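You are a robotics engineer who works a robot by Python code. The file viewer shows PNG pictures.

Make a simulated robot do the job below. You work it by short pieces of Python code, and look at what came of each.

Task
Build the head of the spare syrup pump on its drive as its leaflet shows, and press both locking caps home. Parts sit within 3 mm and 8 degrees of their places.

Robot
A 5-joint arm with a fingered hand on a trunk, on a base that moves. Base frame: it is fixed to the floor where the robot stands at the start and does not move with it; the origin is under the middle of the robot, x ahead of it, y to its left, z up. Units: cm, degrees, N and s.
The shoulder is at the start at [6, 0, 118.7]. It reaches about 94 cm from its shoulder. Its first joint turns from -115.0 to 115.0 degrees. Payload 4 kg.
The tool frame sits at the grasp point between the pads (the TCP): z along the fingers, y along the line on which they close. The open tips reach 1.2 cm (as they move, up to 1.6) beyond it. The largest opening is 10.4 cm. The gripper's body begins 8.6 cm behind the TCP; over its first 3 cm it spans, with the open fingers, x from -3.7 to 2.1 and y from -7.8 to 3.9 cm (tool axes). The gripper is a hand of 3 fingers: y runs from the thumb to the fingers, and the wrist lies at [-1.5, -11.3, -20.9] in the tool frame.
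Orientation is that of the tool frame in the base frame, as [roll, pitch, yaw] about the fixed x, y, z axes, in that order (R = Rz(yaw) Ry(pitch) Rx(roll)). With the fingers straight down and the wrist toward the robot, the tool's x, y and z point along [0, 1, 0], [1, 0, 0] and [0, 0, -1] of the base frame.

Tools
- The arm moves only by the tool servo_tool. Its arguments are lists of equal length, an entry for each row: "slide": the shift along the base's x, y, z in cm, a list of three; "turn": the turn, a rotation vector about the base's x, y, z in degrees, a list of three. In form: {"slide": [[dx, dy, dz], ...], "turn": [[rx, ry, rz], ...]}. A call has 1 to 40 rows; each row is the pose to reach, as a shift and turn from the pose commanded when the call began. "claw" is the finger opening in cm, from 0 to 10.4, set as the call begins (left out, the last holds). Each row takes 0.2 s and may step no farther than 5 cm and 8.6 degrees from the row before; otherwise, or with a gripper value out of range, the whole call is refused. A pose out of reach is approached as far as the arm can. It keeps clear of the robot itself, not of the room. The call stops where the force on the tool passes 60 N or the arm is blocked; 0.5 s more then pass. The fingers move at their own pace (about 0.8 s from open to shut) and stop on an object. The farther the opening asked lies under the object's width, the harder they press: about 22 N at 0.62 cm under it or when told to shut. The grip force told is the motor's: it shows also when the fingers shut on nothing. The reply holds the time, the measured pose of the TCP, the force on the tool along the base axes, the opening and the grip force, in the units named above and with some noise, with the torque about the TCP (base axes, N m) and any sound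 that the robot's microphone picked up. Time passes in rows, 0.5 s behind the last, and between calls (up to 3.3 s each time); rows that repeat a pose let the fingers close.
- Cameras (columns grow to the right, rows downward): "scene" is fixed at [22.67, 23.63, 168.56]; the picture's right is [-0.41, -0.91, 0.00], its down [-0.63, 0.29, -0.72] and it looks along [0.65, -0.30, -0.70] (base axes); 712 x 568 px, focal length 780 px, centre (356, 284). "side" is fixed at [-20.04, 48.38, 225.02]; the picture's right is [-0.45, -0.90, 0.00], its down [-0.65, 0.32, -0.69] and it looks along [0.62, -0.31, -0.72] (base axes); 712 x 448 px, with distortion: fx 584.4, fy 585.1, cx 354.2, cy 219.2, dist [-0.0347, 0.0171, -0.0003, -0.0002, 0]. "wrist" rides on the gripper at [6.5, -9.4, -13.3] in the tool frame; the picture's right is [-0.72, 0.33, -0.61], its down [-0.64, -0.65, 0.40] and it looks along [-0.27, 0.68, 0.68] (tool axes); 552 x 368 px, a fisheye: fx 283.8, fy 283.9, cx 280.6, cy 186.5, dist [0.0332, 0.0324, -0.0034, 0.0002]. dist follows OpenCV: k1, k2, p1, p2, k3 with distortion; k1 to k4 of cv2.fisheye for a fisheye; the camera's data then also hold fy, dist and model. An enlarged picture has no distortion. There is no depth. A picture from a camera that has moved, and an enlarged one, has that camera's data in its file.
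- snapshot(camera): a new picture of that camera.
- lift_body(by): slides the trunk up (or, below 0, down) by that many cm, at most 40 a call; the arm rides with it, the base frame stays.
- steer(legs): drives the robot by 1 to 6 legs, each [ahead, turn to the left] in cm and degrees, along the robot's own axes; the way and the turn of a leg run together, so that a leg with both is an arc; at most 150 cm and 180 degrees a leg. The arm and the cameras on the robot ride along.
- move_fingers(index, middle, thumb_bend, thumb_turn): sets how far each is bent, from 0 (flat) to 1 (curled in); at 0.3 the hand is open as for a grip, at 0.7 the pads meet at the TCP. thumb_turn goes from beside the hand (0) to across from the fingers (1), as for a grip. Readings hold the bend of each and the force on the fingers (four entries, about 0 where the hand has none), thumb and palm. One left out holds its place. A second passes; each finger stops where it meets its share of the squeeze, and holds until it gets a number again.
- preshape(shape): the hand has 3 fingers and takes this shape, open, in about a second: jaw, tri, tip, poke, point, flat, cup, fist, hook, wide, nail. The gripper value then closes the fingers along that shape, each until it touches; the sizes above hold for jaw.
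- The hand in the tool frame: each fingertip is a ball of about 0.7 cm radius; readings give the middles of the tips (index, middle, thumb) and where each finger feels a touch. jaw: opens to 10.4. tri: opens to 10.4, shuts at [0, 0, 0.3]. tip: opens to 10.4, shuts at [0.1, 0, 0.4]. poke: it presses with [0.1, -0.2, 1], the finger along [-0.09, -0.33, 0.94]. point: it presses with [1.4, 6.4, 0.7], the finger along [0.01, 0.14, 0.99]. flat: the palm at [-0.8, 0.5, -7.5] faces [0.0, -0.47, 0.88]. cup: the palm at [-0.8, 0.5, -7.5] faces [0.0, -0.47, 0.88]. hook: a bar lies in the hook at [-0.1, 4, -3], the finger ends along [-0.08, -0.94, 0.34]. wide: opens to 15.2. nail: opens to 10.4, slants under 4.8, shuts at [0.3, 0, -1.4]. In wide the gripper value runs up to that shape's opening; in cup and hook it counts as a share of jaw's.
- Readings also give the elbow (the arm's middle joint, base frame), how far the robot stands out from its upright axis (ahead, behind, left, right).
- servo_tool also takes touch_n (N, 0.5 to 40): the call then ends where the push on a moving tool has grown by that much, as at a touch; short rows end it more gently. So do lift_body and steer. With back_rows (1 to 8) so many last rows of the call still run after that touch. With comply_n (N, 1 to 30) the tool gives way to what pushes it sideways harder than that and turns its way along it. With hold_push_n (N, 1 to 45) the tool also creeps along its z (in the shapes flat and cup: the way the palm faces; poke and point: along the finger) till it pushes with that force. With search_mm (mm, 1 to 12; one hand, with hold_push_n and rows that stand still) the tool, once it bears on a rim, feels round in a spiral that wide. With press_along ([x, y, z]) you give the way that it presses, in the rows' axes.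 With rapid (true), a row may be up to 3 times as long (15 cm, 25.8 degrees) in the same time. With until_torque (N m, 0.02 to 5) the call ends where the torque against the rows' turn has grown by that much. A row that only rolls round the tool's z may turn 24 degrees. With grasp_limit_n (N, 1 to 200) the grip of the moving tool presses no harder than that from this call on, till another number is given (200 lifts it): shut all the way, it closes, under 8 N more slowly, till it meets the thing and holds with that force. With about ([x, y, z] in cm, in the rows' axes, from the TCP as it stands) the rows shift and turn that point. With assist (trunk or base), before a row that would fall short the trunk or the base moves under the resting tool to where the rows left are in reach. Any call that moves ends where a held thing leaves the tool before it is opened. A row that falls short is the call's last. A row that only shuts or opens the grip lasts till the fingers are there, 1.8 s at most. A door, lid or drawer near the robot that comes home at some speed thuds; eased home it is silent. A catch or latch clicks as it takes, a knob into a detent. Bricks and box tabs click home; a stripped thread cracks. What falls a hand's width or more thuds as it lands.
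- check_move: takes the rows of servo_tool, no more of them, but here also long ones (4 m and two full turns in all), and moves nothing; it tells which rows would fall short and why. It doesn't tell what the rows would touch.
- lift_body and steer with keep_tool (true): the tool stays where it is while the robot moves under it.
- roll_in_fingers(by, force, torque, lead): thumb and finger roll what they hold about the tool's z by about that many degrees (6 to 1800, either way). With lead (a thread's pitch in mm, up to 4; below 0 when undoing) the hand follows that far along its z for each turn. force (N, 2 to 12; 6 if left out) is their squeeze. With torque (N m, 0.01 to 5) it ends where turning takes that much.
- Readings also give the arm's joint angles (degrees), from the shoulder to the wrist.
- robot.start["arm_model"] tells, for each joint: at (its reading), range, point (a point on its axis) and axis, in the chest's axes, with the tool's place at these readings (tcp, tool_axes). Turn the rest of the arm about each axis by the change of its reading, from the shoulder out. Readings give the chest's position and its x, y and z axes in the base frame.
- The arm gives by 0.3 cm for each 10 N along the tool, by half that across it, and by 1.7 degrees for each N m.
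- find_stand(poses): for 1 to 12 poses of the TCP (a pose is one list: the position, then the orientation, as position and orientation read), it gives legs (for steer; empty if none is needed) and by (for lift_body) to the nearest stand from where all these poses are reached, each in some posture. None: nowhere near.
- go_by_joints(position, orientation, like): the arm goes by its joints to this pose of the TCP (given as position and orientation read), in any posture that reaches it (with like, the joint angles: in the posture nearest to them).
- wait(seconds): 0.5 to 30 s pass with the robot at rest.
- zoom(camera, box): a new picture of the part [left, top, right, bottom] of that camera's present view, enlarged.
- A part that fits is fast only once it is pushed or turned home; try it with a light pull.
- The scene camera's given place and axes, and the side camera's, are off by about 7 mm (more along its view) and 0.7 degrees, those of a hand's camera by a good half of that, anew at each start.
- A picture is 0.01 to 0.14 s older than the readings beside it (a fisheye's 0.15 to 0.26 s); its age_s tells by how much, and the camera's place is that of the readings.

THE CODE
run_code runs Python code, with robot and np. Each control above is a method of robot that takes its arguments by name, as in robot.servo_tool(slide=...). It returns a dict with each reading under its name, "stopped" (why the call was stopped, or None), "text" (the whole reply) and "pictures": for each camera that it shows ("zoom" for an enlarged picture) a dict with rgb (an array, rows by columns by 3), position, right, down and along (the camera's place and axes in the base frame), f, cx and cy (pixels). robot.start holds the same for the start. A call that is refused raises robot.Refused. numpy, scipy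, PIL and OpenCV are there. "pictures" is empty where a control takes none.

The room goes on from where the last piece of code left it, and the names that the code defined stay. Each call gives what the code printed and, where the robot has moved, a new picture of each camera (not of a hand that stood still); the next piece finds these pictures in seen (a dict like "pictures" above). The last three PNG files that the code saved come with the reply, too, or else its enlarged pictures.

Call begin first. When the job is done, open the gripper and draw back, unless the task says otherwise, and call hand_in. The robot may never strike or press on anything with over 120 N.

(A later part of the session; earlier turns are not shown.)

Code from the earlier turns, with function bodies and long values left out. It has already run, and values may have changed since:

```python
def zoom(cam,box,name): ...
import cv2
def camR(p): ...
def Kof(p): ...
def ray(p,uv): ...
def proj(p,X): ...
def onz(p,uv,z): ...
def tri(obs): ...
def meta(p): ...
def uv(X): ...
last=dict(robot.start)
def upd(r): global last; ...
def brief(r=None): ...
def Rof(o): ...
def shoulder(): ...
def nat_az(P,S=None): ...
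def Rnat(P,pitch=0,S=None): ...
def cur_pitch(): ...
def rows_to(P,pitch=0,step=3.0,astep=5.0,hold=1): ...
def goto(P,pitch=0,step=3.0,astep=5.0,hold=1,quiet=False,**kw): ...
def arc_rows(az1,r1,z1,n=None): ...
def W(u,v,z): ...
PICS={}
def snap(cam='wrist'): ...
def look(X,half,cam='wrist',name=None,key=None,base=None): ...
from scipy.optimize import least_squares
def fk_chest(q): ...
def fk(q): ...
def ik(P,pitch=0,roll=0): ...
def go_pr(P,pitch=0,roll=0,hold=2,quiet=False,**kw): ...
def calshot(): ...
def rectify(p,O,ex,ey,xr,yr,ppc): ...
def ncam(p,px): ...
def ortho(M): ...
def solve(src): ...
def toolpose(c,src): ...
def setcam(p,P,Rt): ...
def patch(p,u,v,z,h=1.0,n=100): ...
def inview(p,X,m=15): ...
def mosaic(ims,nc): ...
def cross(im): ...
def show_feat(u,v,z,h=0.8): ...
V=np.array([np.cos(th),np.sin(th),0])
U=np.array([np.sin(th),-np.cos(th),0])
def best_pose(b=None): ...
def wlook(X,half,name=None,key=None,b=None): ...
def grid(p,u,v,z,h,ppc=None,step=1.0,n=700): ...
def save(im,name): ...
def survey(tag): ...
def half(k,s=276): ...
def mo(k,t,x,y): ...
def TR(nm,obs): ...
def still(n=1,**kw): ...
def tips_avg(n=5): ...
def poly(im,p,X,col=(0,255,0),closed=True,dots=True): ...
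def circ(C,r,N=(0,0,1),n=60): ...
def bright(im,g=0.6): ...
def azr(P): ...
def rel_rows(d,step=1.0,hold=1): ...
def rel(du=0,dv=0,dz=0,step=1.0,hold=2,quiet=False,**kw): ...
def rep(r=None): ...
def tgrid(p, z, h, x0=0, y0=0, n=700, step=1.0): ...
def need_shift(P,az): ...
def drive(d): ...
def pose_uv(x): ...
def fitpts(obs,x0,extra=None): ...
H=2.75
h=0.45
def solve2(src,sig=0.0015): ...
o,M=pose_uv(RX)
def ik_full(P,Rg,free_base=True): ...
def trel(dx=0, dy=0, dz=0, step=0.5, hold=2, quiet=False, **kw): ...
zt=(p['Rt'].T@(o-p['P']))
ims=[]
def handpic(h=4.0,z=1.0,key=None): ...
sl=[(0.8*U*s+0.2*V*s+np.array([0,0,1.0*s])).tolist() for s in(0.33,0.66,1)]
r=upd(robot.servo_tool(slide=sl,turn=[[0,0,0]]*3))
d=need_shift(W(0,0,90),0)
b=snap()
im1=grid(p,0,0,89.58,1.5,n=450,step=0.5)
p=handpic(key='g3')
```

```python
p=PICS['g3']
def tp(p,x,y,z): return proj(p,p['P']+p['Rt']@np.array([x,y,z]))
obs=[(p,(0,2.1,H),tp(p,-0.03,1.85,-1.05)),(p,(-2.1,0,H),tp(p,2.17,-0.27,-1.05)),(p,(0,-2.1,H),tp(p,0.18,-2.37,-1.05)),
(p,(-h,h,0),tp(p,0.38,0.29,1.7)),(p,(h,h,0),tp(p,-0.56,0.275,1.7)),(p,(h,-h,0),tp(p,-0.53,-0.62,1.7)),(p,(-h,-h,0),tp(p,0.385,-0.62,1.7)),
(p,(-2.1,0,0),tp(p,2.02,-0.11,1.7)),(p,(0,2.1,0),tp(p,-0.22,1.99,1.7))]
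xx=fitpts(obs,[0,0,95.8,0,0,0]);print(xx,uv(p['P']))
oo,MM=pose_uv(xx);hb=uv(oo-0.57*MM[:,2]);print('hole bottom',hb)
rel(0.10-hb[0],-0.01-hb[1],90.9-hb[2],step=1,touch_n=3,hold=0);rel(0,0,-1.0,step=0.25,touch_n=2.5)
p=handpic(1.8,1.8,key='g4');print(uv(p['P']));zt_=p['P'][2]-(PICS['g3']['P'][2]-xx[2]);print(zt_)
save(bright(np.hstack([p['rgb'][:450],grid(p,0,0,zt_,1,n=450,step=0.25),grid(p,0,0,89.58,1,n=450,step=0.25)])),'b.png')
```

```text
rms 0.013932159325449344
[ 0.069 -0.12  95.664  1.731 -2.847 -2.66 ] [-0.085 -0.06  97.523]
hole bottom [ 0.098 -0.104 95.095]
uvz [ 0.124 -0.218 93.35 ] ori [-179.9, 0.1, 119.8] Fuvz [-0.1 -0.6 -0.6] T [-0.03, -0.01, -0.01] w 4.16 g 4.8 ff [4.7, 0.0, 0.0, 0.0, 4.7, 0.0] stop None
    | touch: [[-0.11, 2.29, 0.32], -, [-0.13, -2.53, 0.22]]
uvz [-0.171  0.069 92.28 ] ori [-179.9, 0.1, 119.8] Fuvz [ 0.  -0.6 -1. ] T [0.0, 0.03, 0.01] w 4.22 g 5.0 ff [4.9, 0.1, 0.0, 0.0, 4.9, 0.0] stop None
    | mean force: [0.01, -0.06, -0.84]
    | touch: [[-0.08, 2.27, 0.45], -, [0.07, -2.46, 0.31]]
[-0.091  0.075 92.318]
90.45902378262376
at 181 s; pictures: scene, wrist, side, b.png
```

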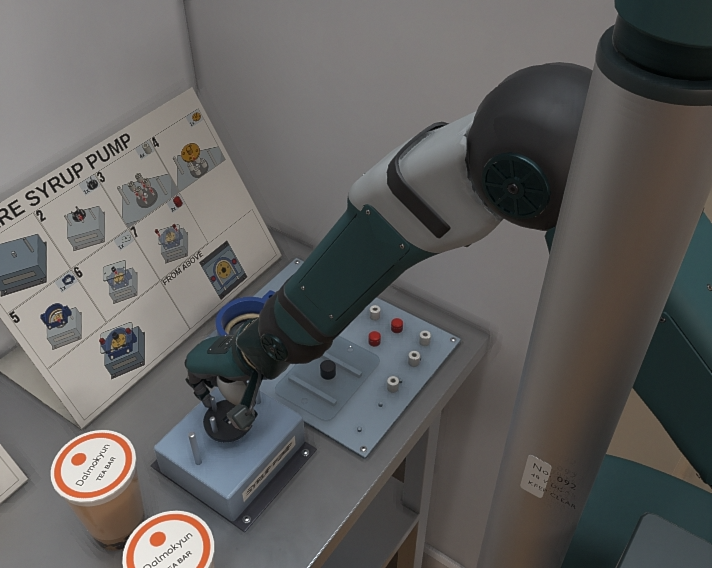

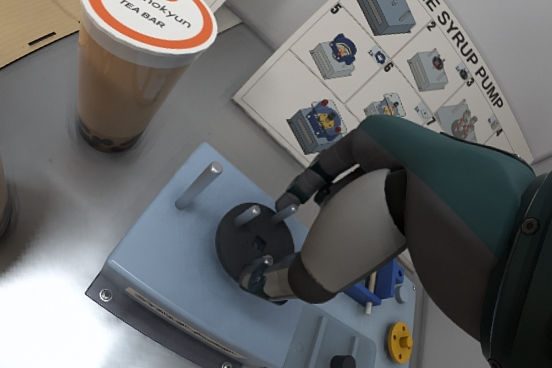

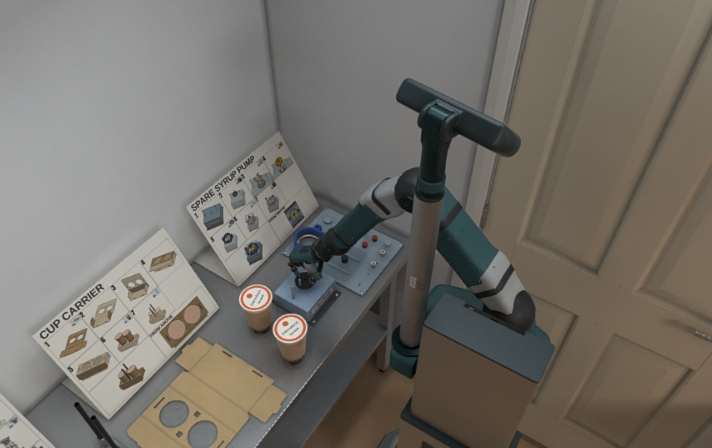

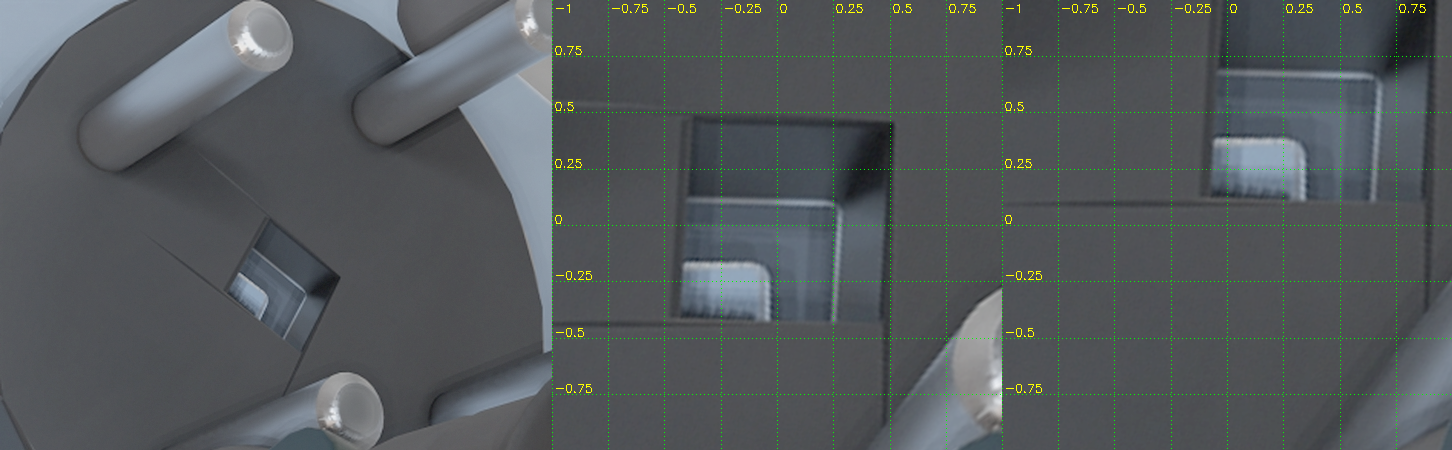

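```python
rel(-0.10,-0.02,0,hold=1);rel(0,0,-0.9,step=0.1,touch_n=2.5)
p=handpic(4,1.8,key='g5');print(uv(p['P']));save(bright(p['rgb']),'a.png')
```

```text
uvz [-0.176  0.06  92.29 ] ori [-179.9, 0.1, 119.8] Fuvz [-0.2 -0.1 -0.5] T [-0.02, -0.01, -0.01] w 4.22 g 5.1 ff [4.8, 0.0, 0.0, 0.0, 4.8, 0.1] stop None
    | touch: [[-0.01, 2.3, 0.33], -, [0.11, -2.52, 0.25]]
uvz [-0.197  0.026 91.26 ] ori [-179.9, 0.1, 119.9] Fuvz [ 0.4 -0.5  0. ] T [0.01, 0.03, -0.01] w 4.23 g 5.2 ff [4.9, 0.0, 0.1, 0.0, 4.8, 0.1] stop None
    | mean force: [0.04, -0.36, -0.26]
    | touch: [[-0.1, 2.25, 0.35], -, [0.14, -2.48, 0.26]]
[-0.165  0.123 91.319]
at 184 s; pictures: scene, wrist, side, a.png
```

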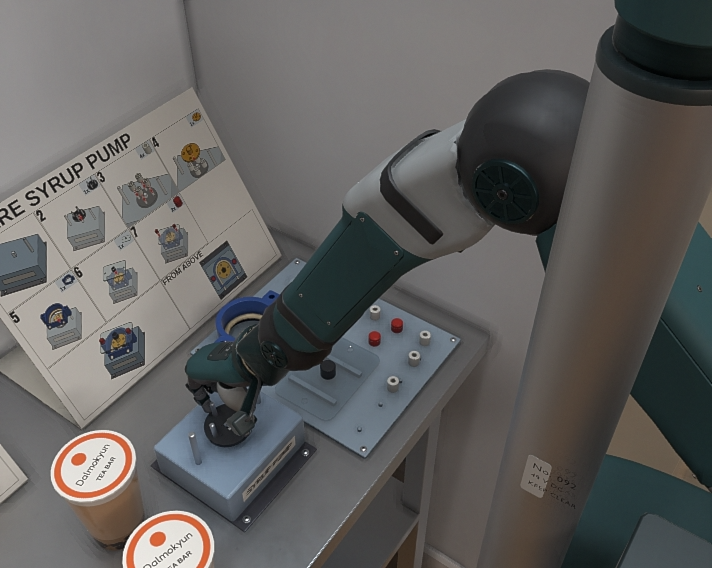

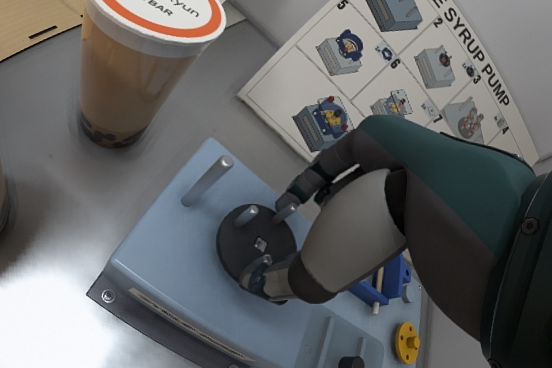

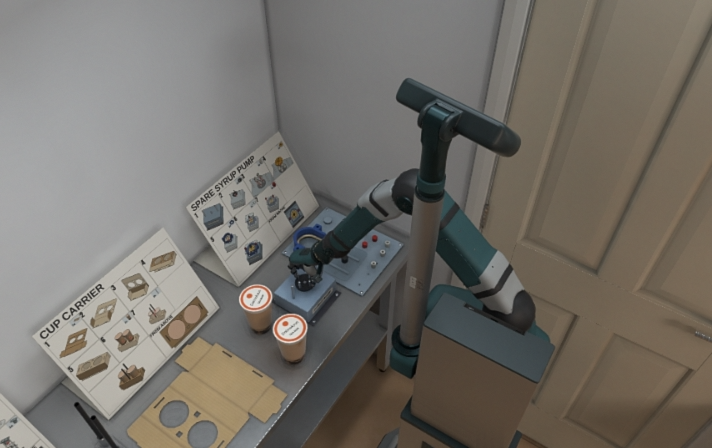

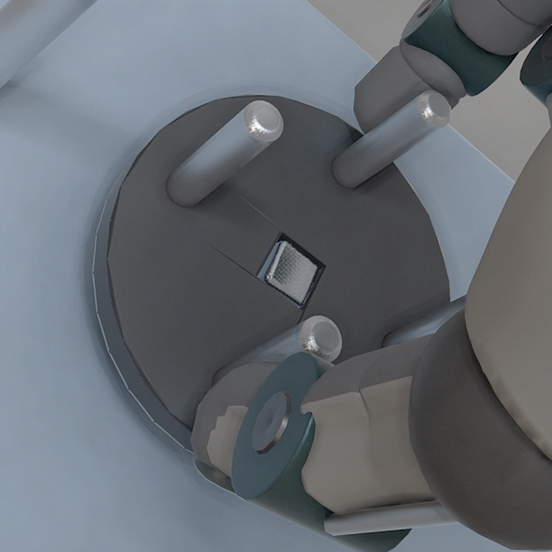

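```python
rel(0,0,-1.2,step=0.1,touch_n=2.5)
p=handpic(4,1.8,key='g6');print(uv(p['P']));save(bright(p['rgb']),'a.png')
```

```text
uvz [-0.178  0.038 90.21 ] ori [-179.9, 0.1, 119.9] Fuvz [1.9 0.6 0.6] T [-0.02, 0.0, 0.0] w 4.32 g 5.1 ff [5.0, 0.0, 0.0, 0.1, 5.0, 0.0] stop None
    | mean force: [0.8, -0.8, 0.82]
    | touch: [[-0.12, 2.3, 0.31], -, [0.13, -2.41, 0.32]]
[-0.112  0.08  90.268]
at 187 s; pictures: scene, wrist, side, a.png
```

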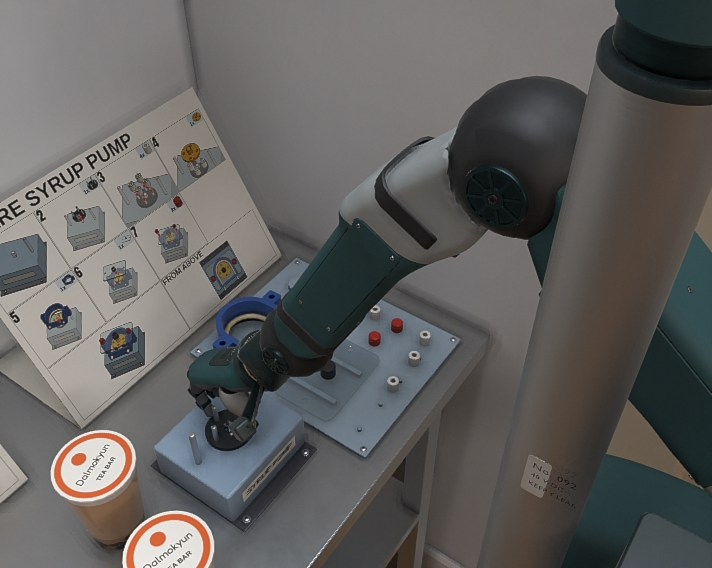

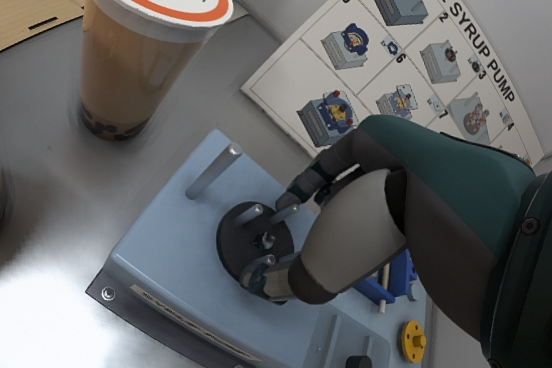

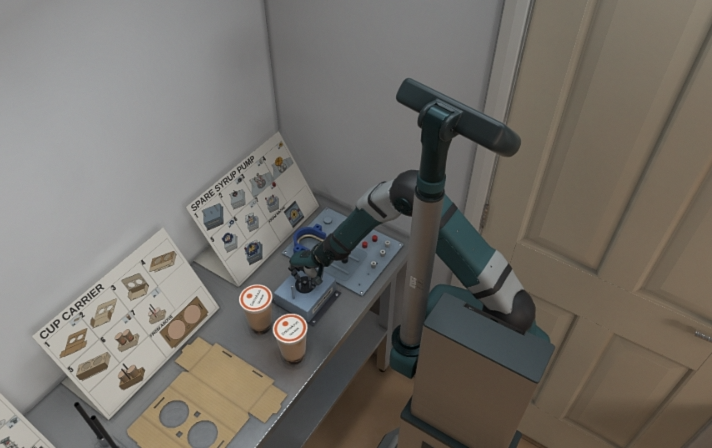

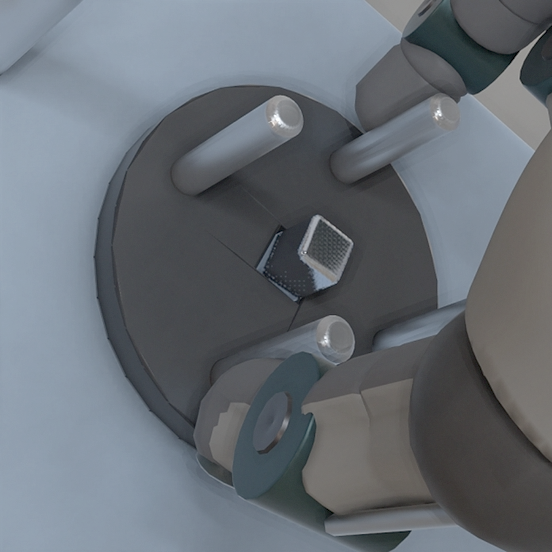

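```python
rel(0,0,-0.15,step=0.05,touch_n=2.5)
still(4,claw=6.0);rep()
rel(0,0,7,step=1.5,hold=3)
p=wlook(W(0,0,89.5),4.5,'a.png','s1')
go_pr(W(9,3,99),0,0,hold=3)
p2=wlook(W(0,0,89.5),4.5,None,'s2')
save(bright(np.hstack([grid(p,0,0,88.5,3.2,n=640),grid(p2,0,0,88.5,3.2,n=640)])),'b.png')
save(bright(np.hstack([grid(p,0,0,91.25,3.2,n=640),grid(p2,0,0,91.25,3.2,n=640)])),'c.png')
```

```text
uvz [-0.097  0.118 90.17 ] ori [-179.9, 0.1, 119.8] Fuvz [-0.5  0.9  1.9] T [-0.01, 0.05, 0.03] w 4.34 g 5.0 ff [5.5, 0.1, 0.0, 0.0, 4.9, 0.1] stop None
    | mean force: [0.29, -0.26, 2.53]
    | touch: [[-0.05, 2.27, 0.44], -, [0.03, -2.52, 0.3]]
uvz [-0.015  0.14  89.97 ] ori [-179.9, 0.1, 119.8] Fuvz [-0.5 -0.6  0.5] T [-0.03, 0.0, -0.01] w 6.06 g 0.0 ff [0.1, 0.0, 0.0, 0.0, 0.1, 0.0] stop None
    | mean force: [-0.01, 0.31, 0.63]
uvz [-0.065  0.053 97.03 ] ori [-179.9, 0.1, 119.9] Fuvz [ 0.5 -0.4 -0.3] T [0.01, -0.01, -0.01] w 6.06 g 0.0 ff [0.0, 0.1, 0.0, 0.0, 0.1, 0.0] stop None
    | mean force: [-0.43, 0.02, 0.27]
t 192.8 pos [87.73, 8.11, 99.1] ori [-180.0, 0.2, 111.6] F [-0.8, 0.3, 0.7] T [0.0, 0.02, -0.01] w 6.06 g 0.0 stop None
at 193 s; pictures: scene, wrist, side, a.png, b.png, c.png
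```

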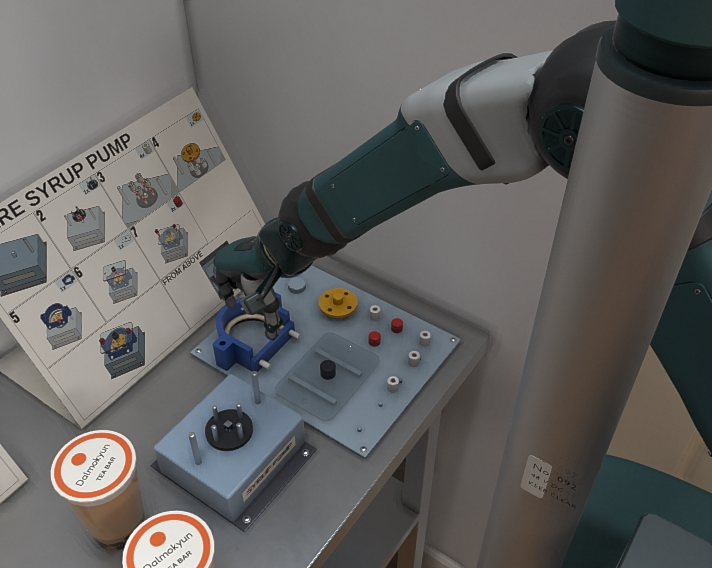

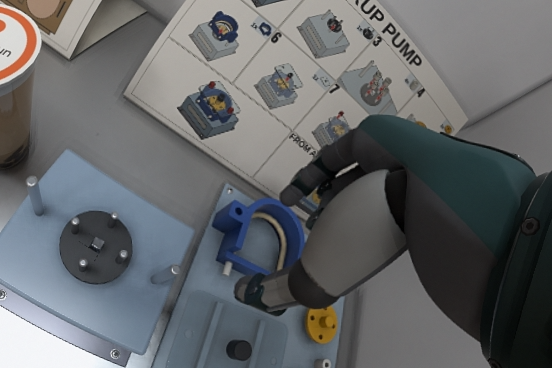

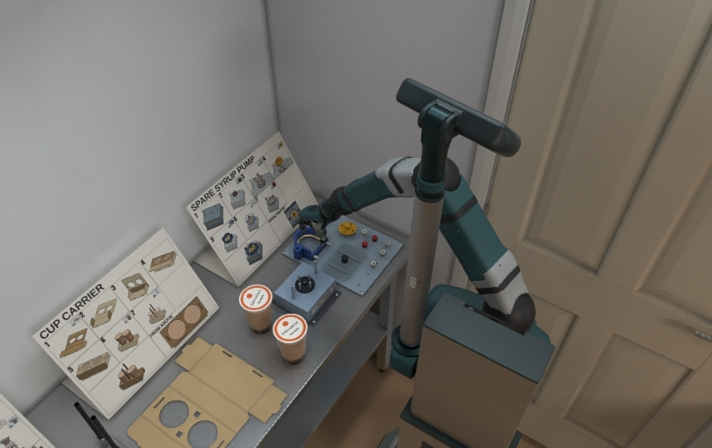

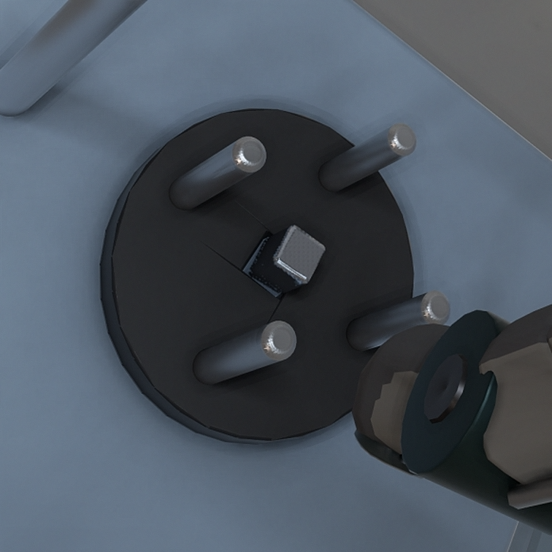

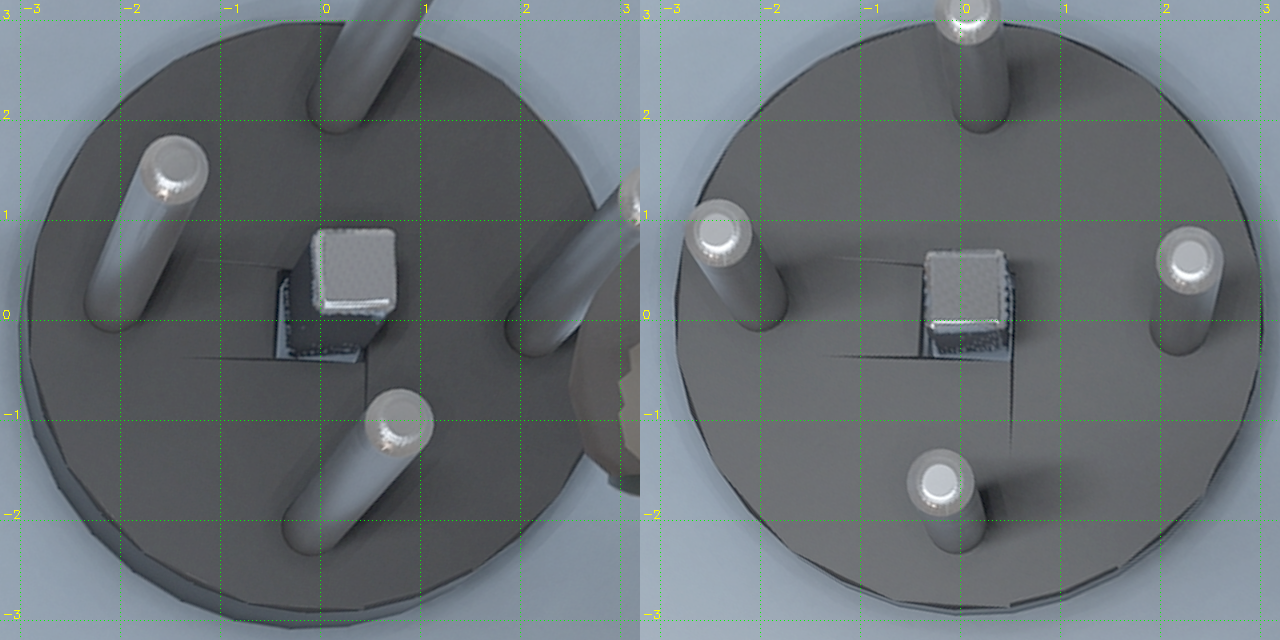

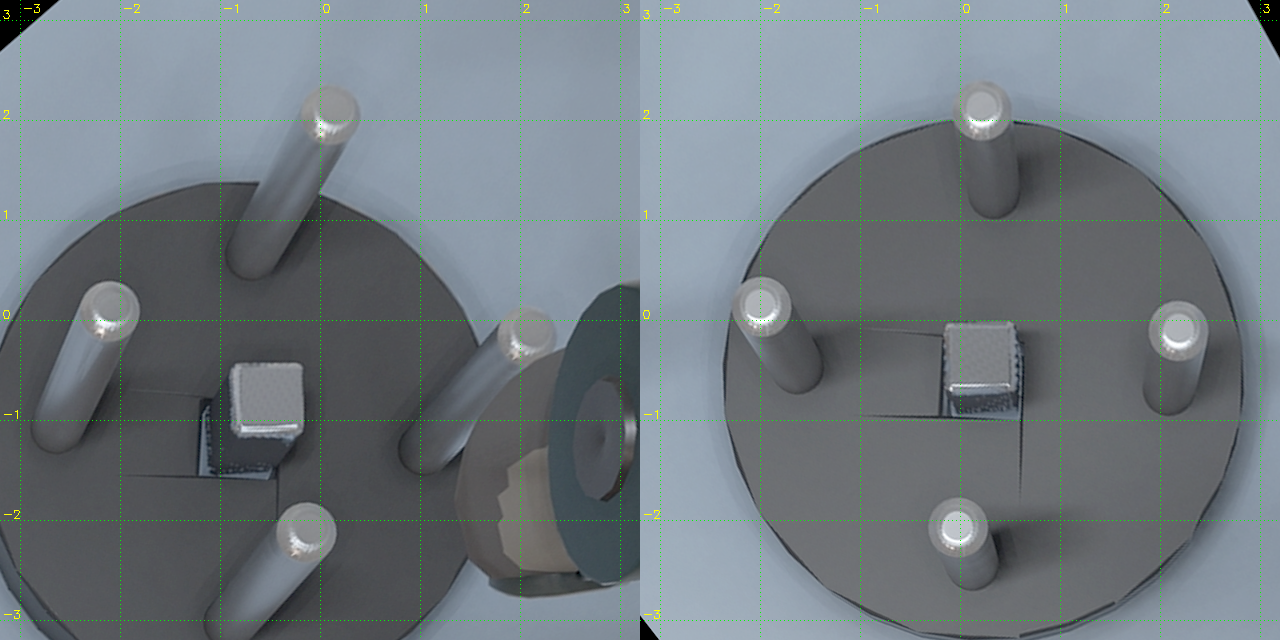

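```python
PIN={'L':(-2.06,0.18),'B':(0.17,2.16),'R':(2.14,-0.07),'F':(-0.08,-2.05)}
go_pr(W(18,-8,98),0,0,hold=0)
upd(robot.preshape(shape='tri'))
go_pr(W(24,-8,92),0,0,hold=3,claw=2.1)
b=snap();pA=wlook(W(20.9,-10.74,84),2,None,'r4a',b);pB=wlook(W(26.4,-10.7,84),2,None,'r3a',b)
go_pr(W(20.9,-10.9,89),0,0,hold=3)
b=snap();pC=wlook(W(20.9,-10.74,84),2,None,'r4b',b)
save(np.hstack([pA['rgb'],pC['rgb']]),'a.png')
save(np.hstack([grid(pA,20.9,-10.74,84.25,1.5,n=450,step=0.5),grid(pC,20.9,-10.74,84.25,1.5,n=450,step=0.5),grid(pB,26.4,-10.7,84.25,1.5,n=450,step=0.5)]),'b.png');print(uv(pA['position']),uv(pC['position']),uv(pC['P']))
```

```text
t 194.4 pos [82.46, -5.07, 98.12] ori [179.8, 0.2, 99.7] F [0.4, 0.2, -0.6] T [-0.01, 0.05, -0.01] w 6.06 g 0.0 stop None
t 197.0 pos [85.26, -9.93, 92.18] ori [-179.9, -0.4, 93.3] F [-0.3, -0.6, 0.3] T [-0.02, 0.0, 0.03] w 2.28 g 0.0 stop None
t 198.4 pos [81.13, -9.13, 88.75] ori [-179.7, 0.0, 95.3] F [1.1, 0.5, -0.8] T [0.04, -0.03, -0.01] w 2.13 g 0.1 stop None
[ 13.652 -13.859 105.419] [ 10.987 -17.232 102.028] [ 20.854 -11.138  88.77 ]
at 198 s; pictures: scene, wrist, side, a.png, b.png
```

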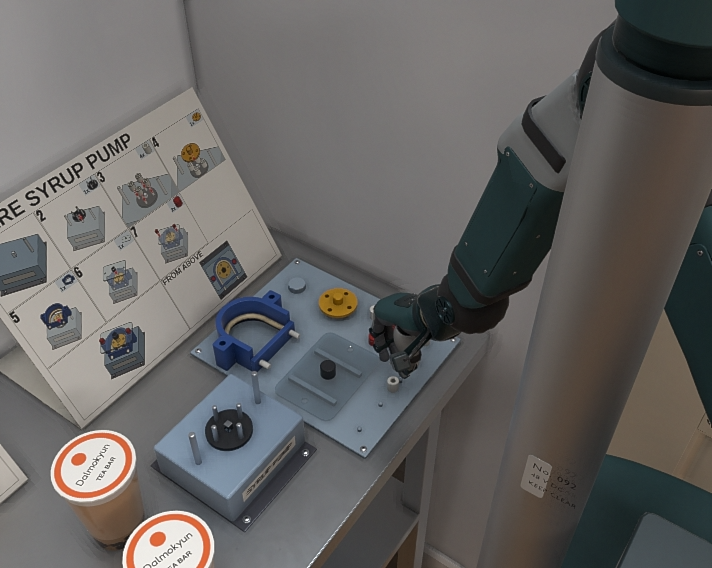

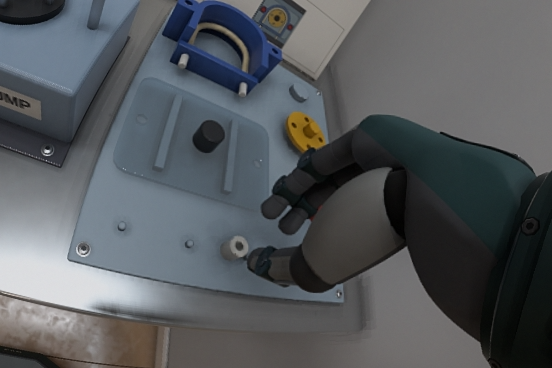

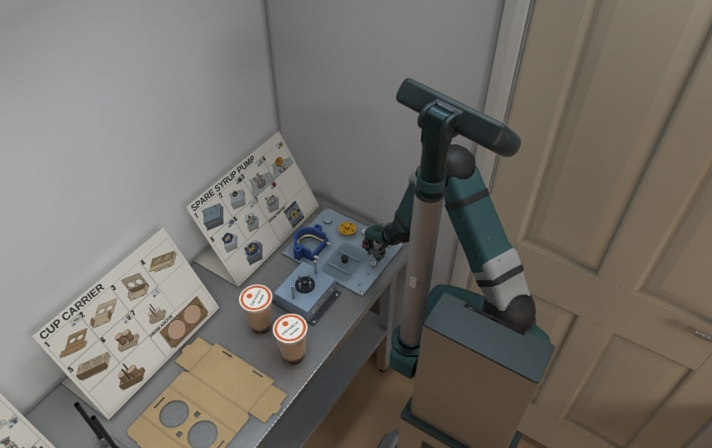

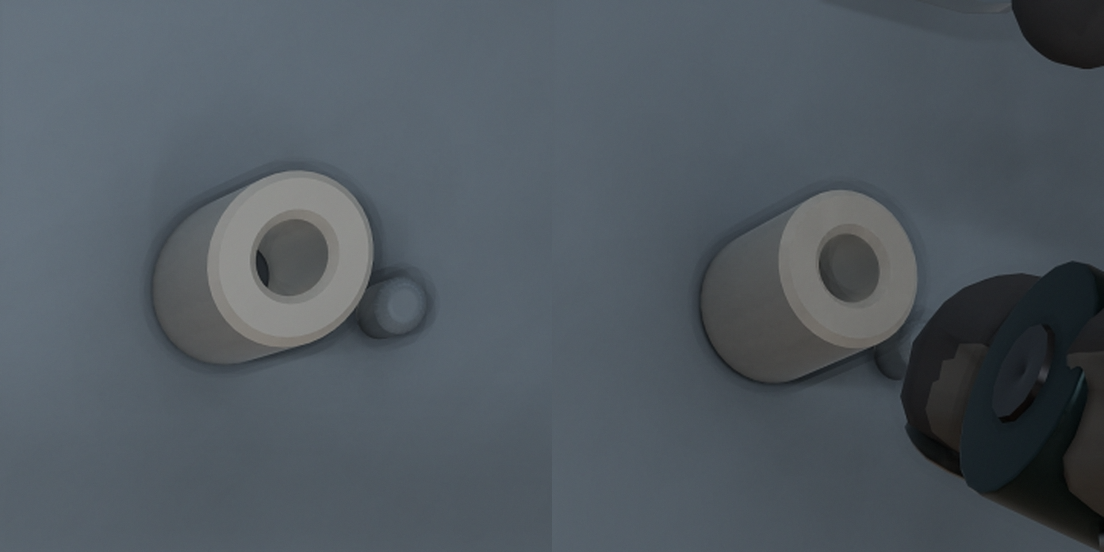

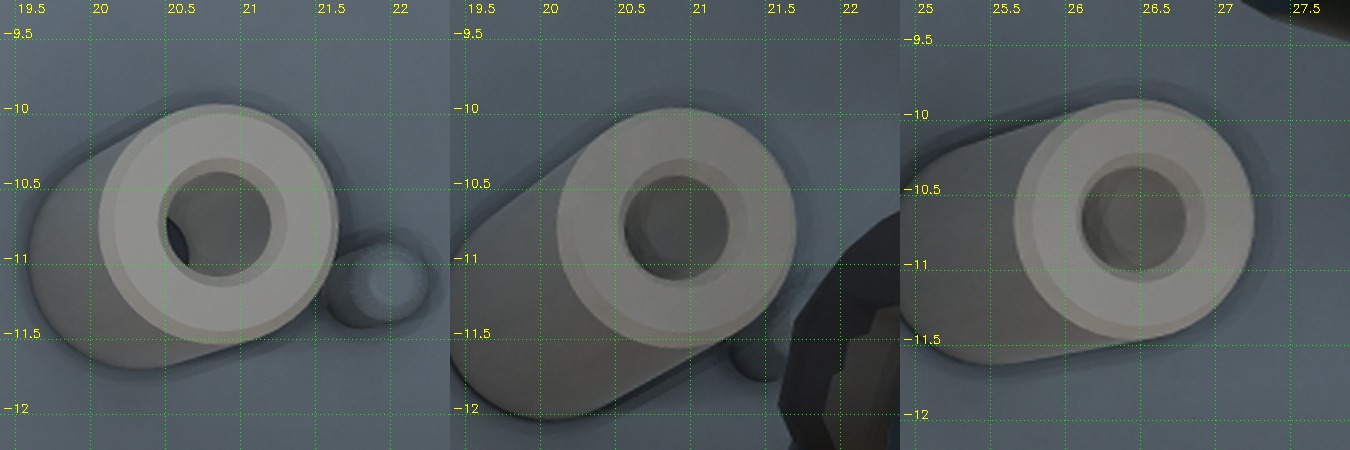

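```python
from scipy.ndimage import map_coordinates,gaussian_filter
def fitcirc(p,C,rings,win=0.15,N=(0,0,1),iters=(1,0.5,0.3),freer=False,ch=None):
    # rings: (radius, sign[, a0,a1]) ; sign +1: brighter outside, -1: darker outside, 0 any
    N=np.array(N,float);ex=U-N*(U@N);ex/=np.linalg.norm(ex);ey=np.cross(N,ex)
    g=p['rgb'].astype(float);g=g.mean(2) if ch is None else g@np.array(ch,float);g=gaussian_filter(g,1.0)
    C=np.array(C,float);sc=1.0
    for k in iters:
        pts=[];rr=[];ww=[]
        for rg in rings:
            r,sg=rg[:2];t=np.radians(np.arange(*(rg[2:4] if len(rg)>2 else (0,360)),5));s=np.linspace(-win*k,win*k,41)
            D=np.outer(np.cos(t),ex)+np.outer(np.sin(t),ey);X=C+D[:,None,:]*(r*sc+s)[None,:,None]
            u=proj(p,X.reshape(-1,3));v=map_coordinates(g,[u[:,1],u[:,0]],order=1,mode='nearest').reshape(len(t),-1)
            d=np.gradient(v,axis=1);d=np.abs(d) if sg==0 else d*sg
            j=d[:,1:-1].argmax(1)+1;w=d[np.arange(len(t)),j]
            for i in range(len(t)):
                if w[i]>0.25*np.median(w) and 1<j[i]<39: pts.append([np.cos(t[i])*(r*sc+s[j[i]]),np.sin(t[i])*(r*sc+s[j[i]])]);rr.append(r)
        pts=np.array(pts);rr=np.array(rr)
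        so=least_squares(lambda x:np.hypot(pts[:,0]-x[0],pts[:,1]-x[1])-rr*(x[2] if freer else 1),[0,0,sc],loss='cauchy',f_scale=0.012)
        C=C+so.x[0]*ex+so.x[1]*ey;sc=so.x[2] if freer else 1
    return C,sc,int((np.abs(so.fun)<0.02).sum()),len(pts)
for p,c in((pA,(20.9,-10.74)),(pC,(20.9,-10.74)),(pB,(26.4,-10.7))):
    C,sc,n,m=fitcirc(p,W(*c,84.2),[(0.35,1),(0.8,-1)],freer=True);print(uv(C),sc,n,m)
def toolxy(p,X): return p['Rt'].T@(X-p['P'])
def move_tool_to(p,X,txy,z,**kw):
    # shift so that point X sits at tool x,y = txy and TCP height = z
    d=X-p['Rt'][:,0]*txy[0]-p['Rt'][:,1]*txy[1]-p['P']
    return rel(d@U,d@V,z-p['P'][2],**kw)
C,sc,n,m=fitcirc(pC,W(20.9,-10.74,84.2),[(0.35,1),(0.8,-1)])
move_tool_to(pC,C,(0,0.135),86.2,step=1,hold=0)
rel(0,0,-2.15,step=0.4,touch_n=2.5)
p=handpic(2.5,0.3,key='h0');print(uv(p['P']));i0=p['rgb']
r=still(6,claw=0,grasp_limit_n=4);rep();print(r['fingertips'])
rel(0,0,1.0,step=0.4)
p=handpic(2.5,0.3,key='h1');save(bright(np.hstack([i0,p['rgb']])),'a.png')
save(np.hstack([tgrid(PICS['h0'],-0.15,1.5,n=450,step=0.5),tgrid(p,-0.15,1.5,n=450,step=0.5)]),'b.png')
```

```text
[ 20.871 -10.725  84.2  ] 1.003232404088176 142 143
[ 20.934 -10.74   84.2  ] 1.0012911443465757 141 142
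[ 26.486 -10.651  84.2  ] 1.0025774592915568 142 143
uvz [ 20.885 -10.704  86.   ] ori [-180.0, -0.1, 95.5] Fuvz [ 0.6  0.3 -0.6] T [-0.01, 0.0, 0.0] w 2.13 g 0.1 ff [0.0, 0.0, 0.0, 0.0, 0.1, 0.1] stop None
uvz [ 21.084 -10.819  83.94 ] ori [-180.0, -0.1, 95.4] Fuvz [-0.1 -0.3 -0.8] T [0.0, 0.02, 0.0] w 2.13 g 0.1 ff [0.0, 0.1, 0.0, 0.0, 0.1, 0.1] stop None
    | mean force: [0.3, -0.35, -0.11]
[ 21.049 -10.772  83.913]
uvz [ 21.084 -10.819  83.95 ] ori [-180.0, -0.1, 95.4] Fuvz [0.7 0.8 0.1] T [0.01, 0.0, 0.0] w 0.85 g 3.9 ff [2.3, 2.3, 0.1, 0.0, 3.7, 0.0] stop None
    | mean force: [0.07, 0.04, 0.34]
    | touch: [[0.51, 0.69, 0.4], [-0.47, 0.61, 0.41], [0.1, -0.73, 0.33]]
[[0.96, 1.2, 0.38], [-0.77, 0.86, 0.43], [0.03, -1.31, 0.33]]
uvz [ 20.934 -10.72   84.93 ] ori [-180.0, -0.1, 95.4] Fuvz [ 0.5  0.3 -1. ] T [0.01, 0.0, 0.02] w 0.79 g 3.0 ff [1.9, 1.6, 0.0, 0.1, 3.2, 0.0] stop None
    | mean force: [0.1, 0.02, -0.32]
    | touch: [[0.6, 0.9, 0.4], [-0.4, 0.53, 0.43], [0.24, -0.74, 0.31]]
at 205 s; pictures: scene, wrist, side, a.png, b.png
```

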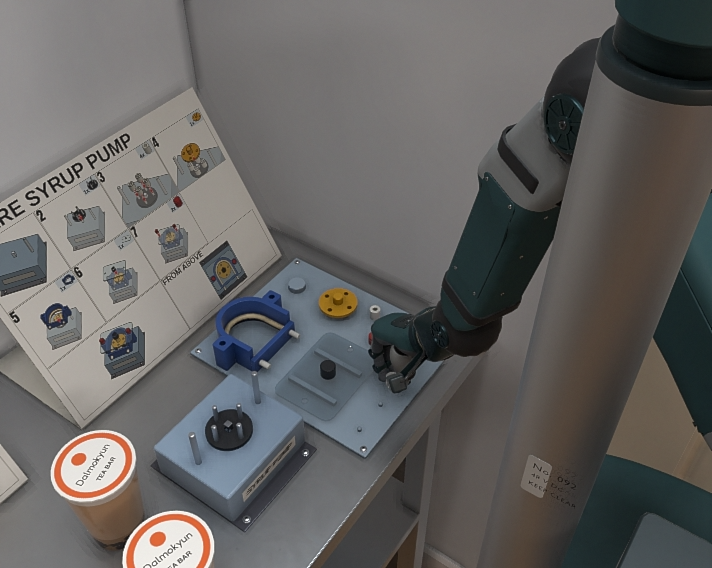

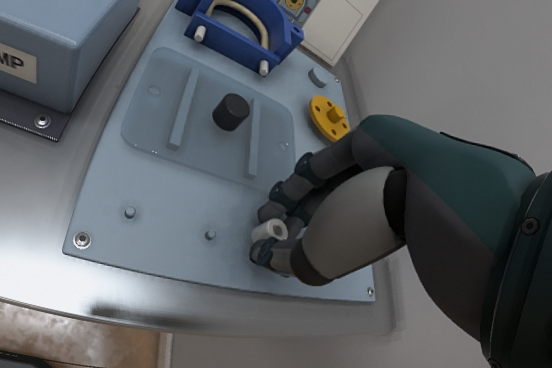

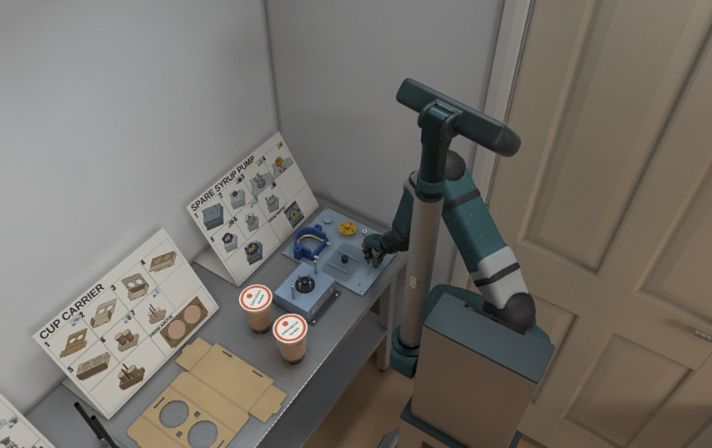

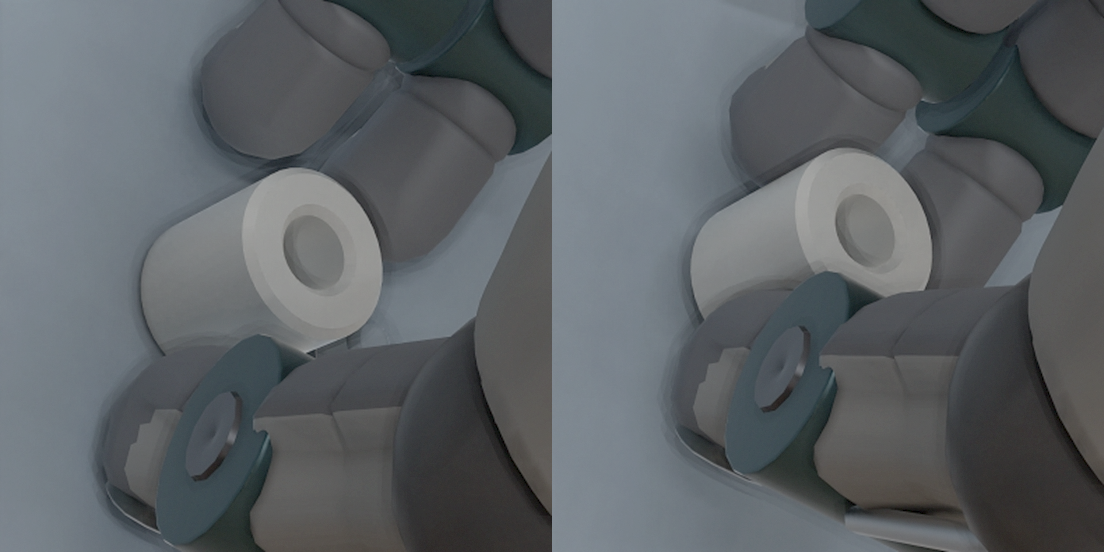

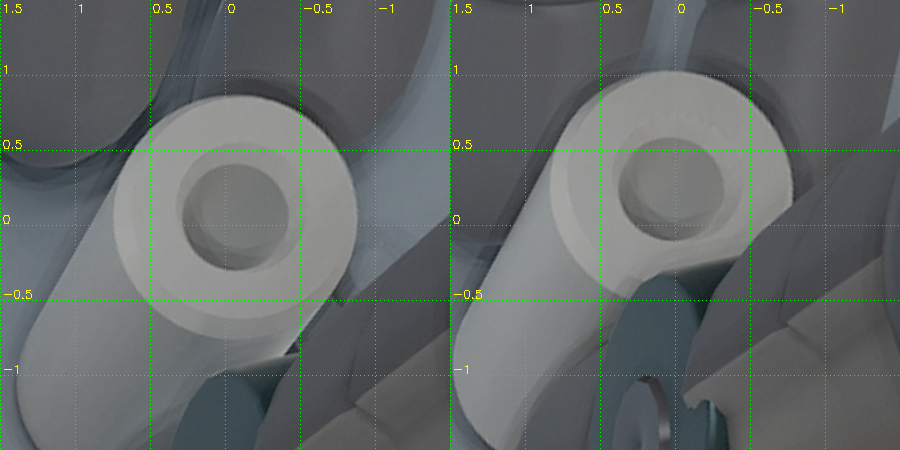

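```python
def roller_in_hand(zt=-0.28,guess=(0.1,0.13),key=None):
    p=handpic(2.5,0.3,key=key);X=p['P']+p['Rt']@np.array([guess[0],guess[1],zt])
    C,sc,n,m=fitcirc(p,X,[(0.35,1),(0.8,-1,20,130)],win=0.14,N=-p['Rt'][:,2])
    return toolxy(p,C),n,m,p
rel(0,0,-0.75,step=0.4,touch_n=2.5)
for i in range(4):
    t,n,m,p=roller_in_hand();print(last['time'],t,n,m,last['fingertips'],last['gripper_width'],last['finger forces'])
    upd(robot.wait(seconds=2))
t,n,m,p=roller_in_hand();print(t);save(bright(np.hstack([PICS['h1']['rgb'],p['rgb']])),'a.png')
```

```text
uvz [ 20.916 -10.791  84.32 ] ori [-180.0, 0.0, 95.4] Fuvz [-0.5  0.3  0.1] T [0.0, 0.02, -0.01] w 0.7 g 2.8 ff [2.2, 2.4, 0.0, 0.0, 3.4, 0.0] stop stopped in row 3: the force on the tool changed by as much as was asked; the commanded pose now lies on the row's line, as far along as the tool got
    | touch: [[0.46, 0.81, 0.38], [-0.47, 0.58, 0.52], [0.11, -0.77, 0.28]]
    | stopped in row 3: the force on the tool changed by as much as was asked; the commanded pose now lies on the row's line, as far along as the tool got
205.8 [ 0.112  0.091 -0.28 ] 86 91 [[0.89, 1.19, 0.45], [-0.77, 0.86, 0.43], [0.05, -1.3, 0.3]] 0.7 [2.2, 2.4, 0.0, 0.0, 3.4, 0.0]
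207.8 [ 0.118  0.069 -0.28 ] 92 94 [[0.89, 1.19, 0.45], [-0.77, 0.86, 0.43], [0.05, -1.3, 0.3]] 0.69 [2.2, 2.5, 0.1, 0.0, 3.3, 0.0]
209.8 [ 0.118  0.07  -0.28 ] 91 93 [[0.89, 1.19, 0.45], [-0.77, 0.86, 0.43], [0.05, -1.3, 0.3]] 0.69 [2.2, 2.4, 0.1, 0.0, 3.5, 0.0]
211.8 [ 0.123  0.135 -0.28 ] 80 90 [[0.89, 1.19, 0.45], [-0.92, 0.82, 0.28], [0.09, -1.27, 0.26]] 0.9 [2.2, 1.6, 0.0, 0.0, 3.6, 0.0]
[ 0.078  0.114 -0.28 ]
at 214 s; pictures: scene, wrist, side, a.png
```

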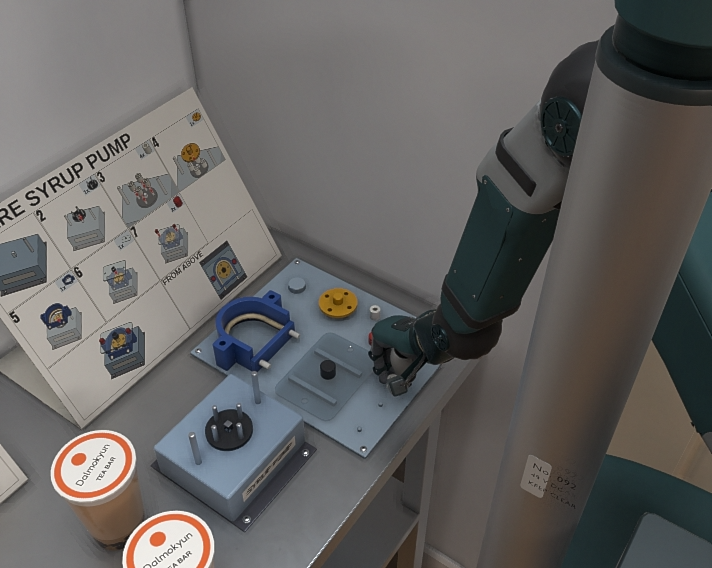

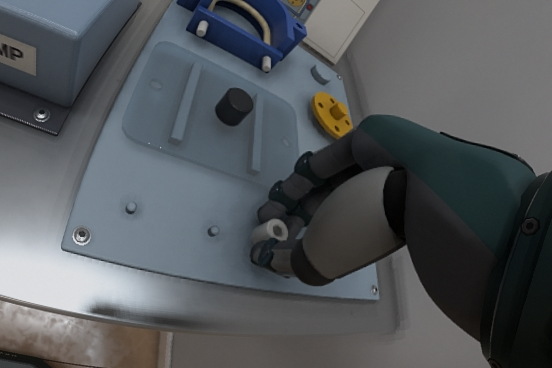

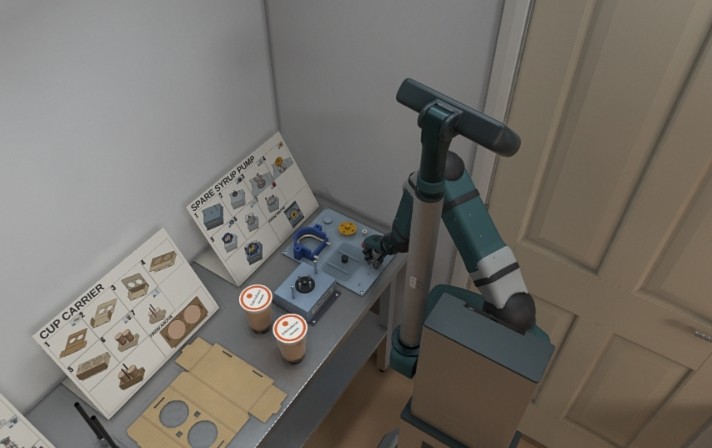

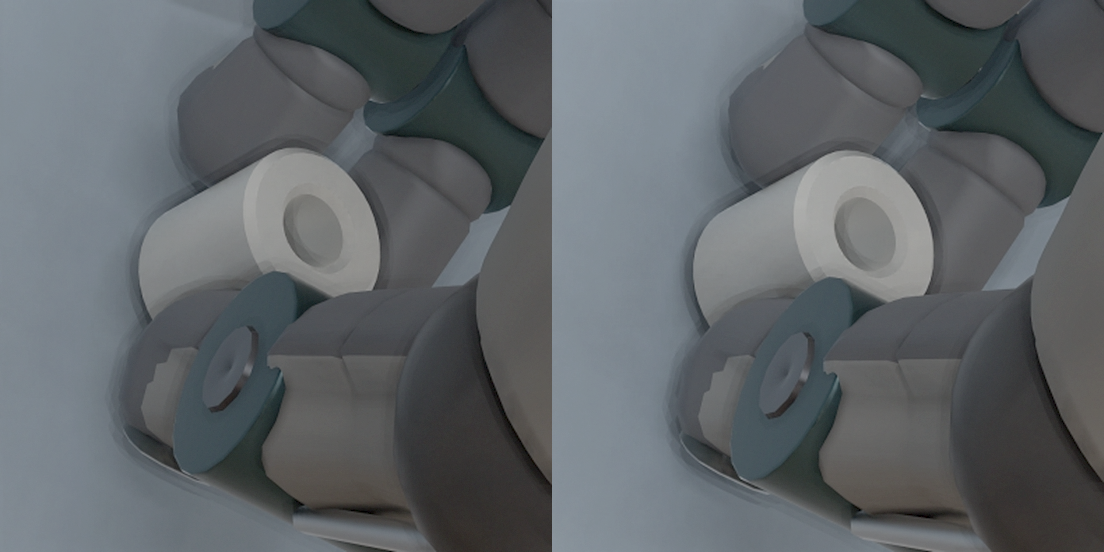

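```python
def over_pin(k):
    u,v=PIN[k]
    rel(0,0,3,step=1,hold=0,quiet=True);P=uv(np.array(last['position']))
    go_pr(W(P[0]-1,P[1],97),hold=0,quiet=True);go_pr(W(u+0.1,v-0.1,97),hold=0,quiet=True);go_pr(W(u+0.1,v-0.1,94.6),hold=2,quiet=True);rep()
def meas_pin(k,guess=(0.1,0.1),zt=-0.28):
    u,v=PIN[k]
    t,n,m,p=roller_in_hand(zt,guess)
    q=wlook(W(u,v,91.2),2.0)
    C,sc,n2,m2=fitcirc(q,W(u,v,91.12),[(0.29,0,-40,160)],win=0.14)
    Rc=p['P']+p['Rt']@t
    print('roller tool',t,n,m,'roller',uv(Rc),'pin',uv(C),n2,m2,'tcp',uv(p['P']))
    a=bright(grid(q,u,v,91.12,1,n=400,step=0.5));c=uv(C);cv2.circle(a,(int((c[0]-u+1)*200),int((v+1-c[1])*200)),58,(255,0,0),1)
    b=tgrid(p,zt,1.4,n=400,step=0.5);s=400/2.8
    for r_ in(0.35,0.8): cv2.circle(b,(int((1.4-t[0])*s),int((1.4-t[1])*s)),int(r_*s),(255,0,0),1)
    # expected bottom outline if upright
    X=circ(Rc+p['Rt'][:,2]*1.45,0.8,p['Rt'][:,2]);Y=np.array([toolxy(p,onz(p,proj(p,x),Rc[2])) for x in X])
    for y in Y: cv2.circle(b,(int((1.4-y[0])*s),int((1.4-y[1])*s)),1,(0,0,255),-1)
    save(np.hstack([a,b,cv2.resize(bright(q['rgb']),(400,400))]),'a.png')
    return uv(C)-uv(Rc)
over_pin('L');dd=meas_pin('L');print(dd)
```

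```text
uvz [-1.89   0.094 94.43 ] ori [179.7, -0.1, 121.8] Fuvz [ 0.8 -0.1 -0.6] T [0.01, 0.02, 0.01] w 0.77 g 3.4 ff [2.4, 1.3, 0.0, 0.0, 3.1, 0.1] stop None
    | mean force: [0.16, 0.02, -0.24]
    | touch: [[0.64, 0.86, 0.4], [-0.44, 0.67, 0.43], [0.11, -0.66, 0.33]]
roller tool [ 0.103  0.137 -0.28 ] 89 92 roller [-2.067  0.231 94.796] pin [-2.043  0.194 91.12 ] 40 40 tcp [-1.96   0.098 94.515]
[ 0.023 -0.037 -3.676]
at 220 s; pictures: scene, wrist, side, a.png
```

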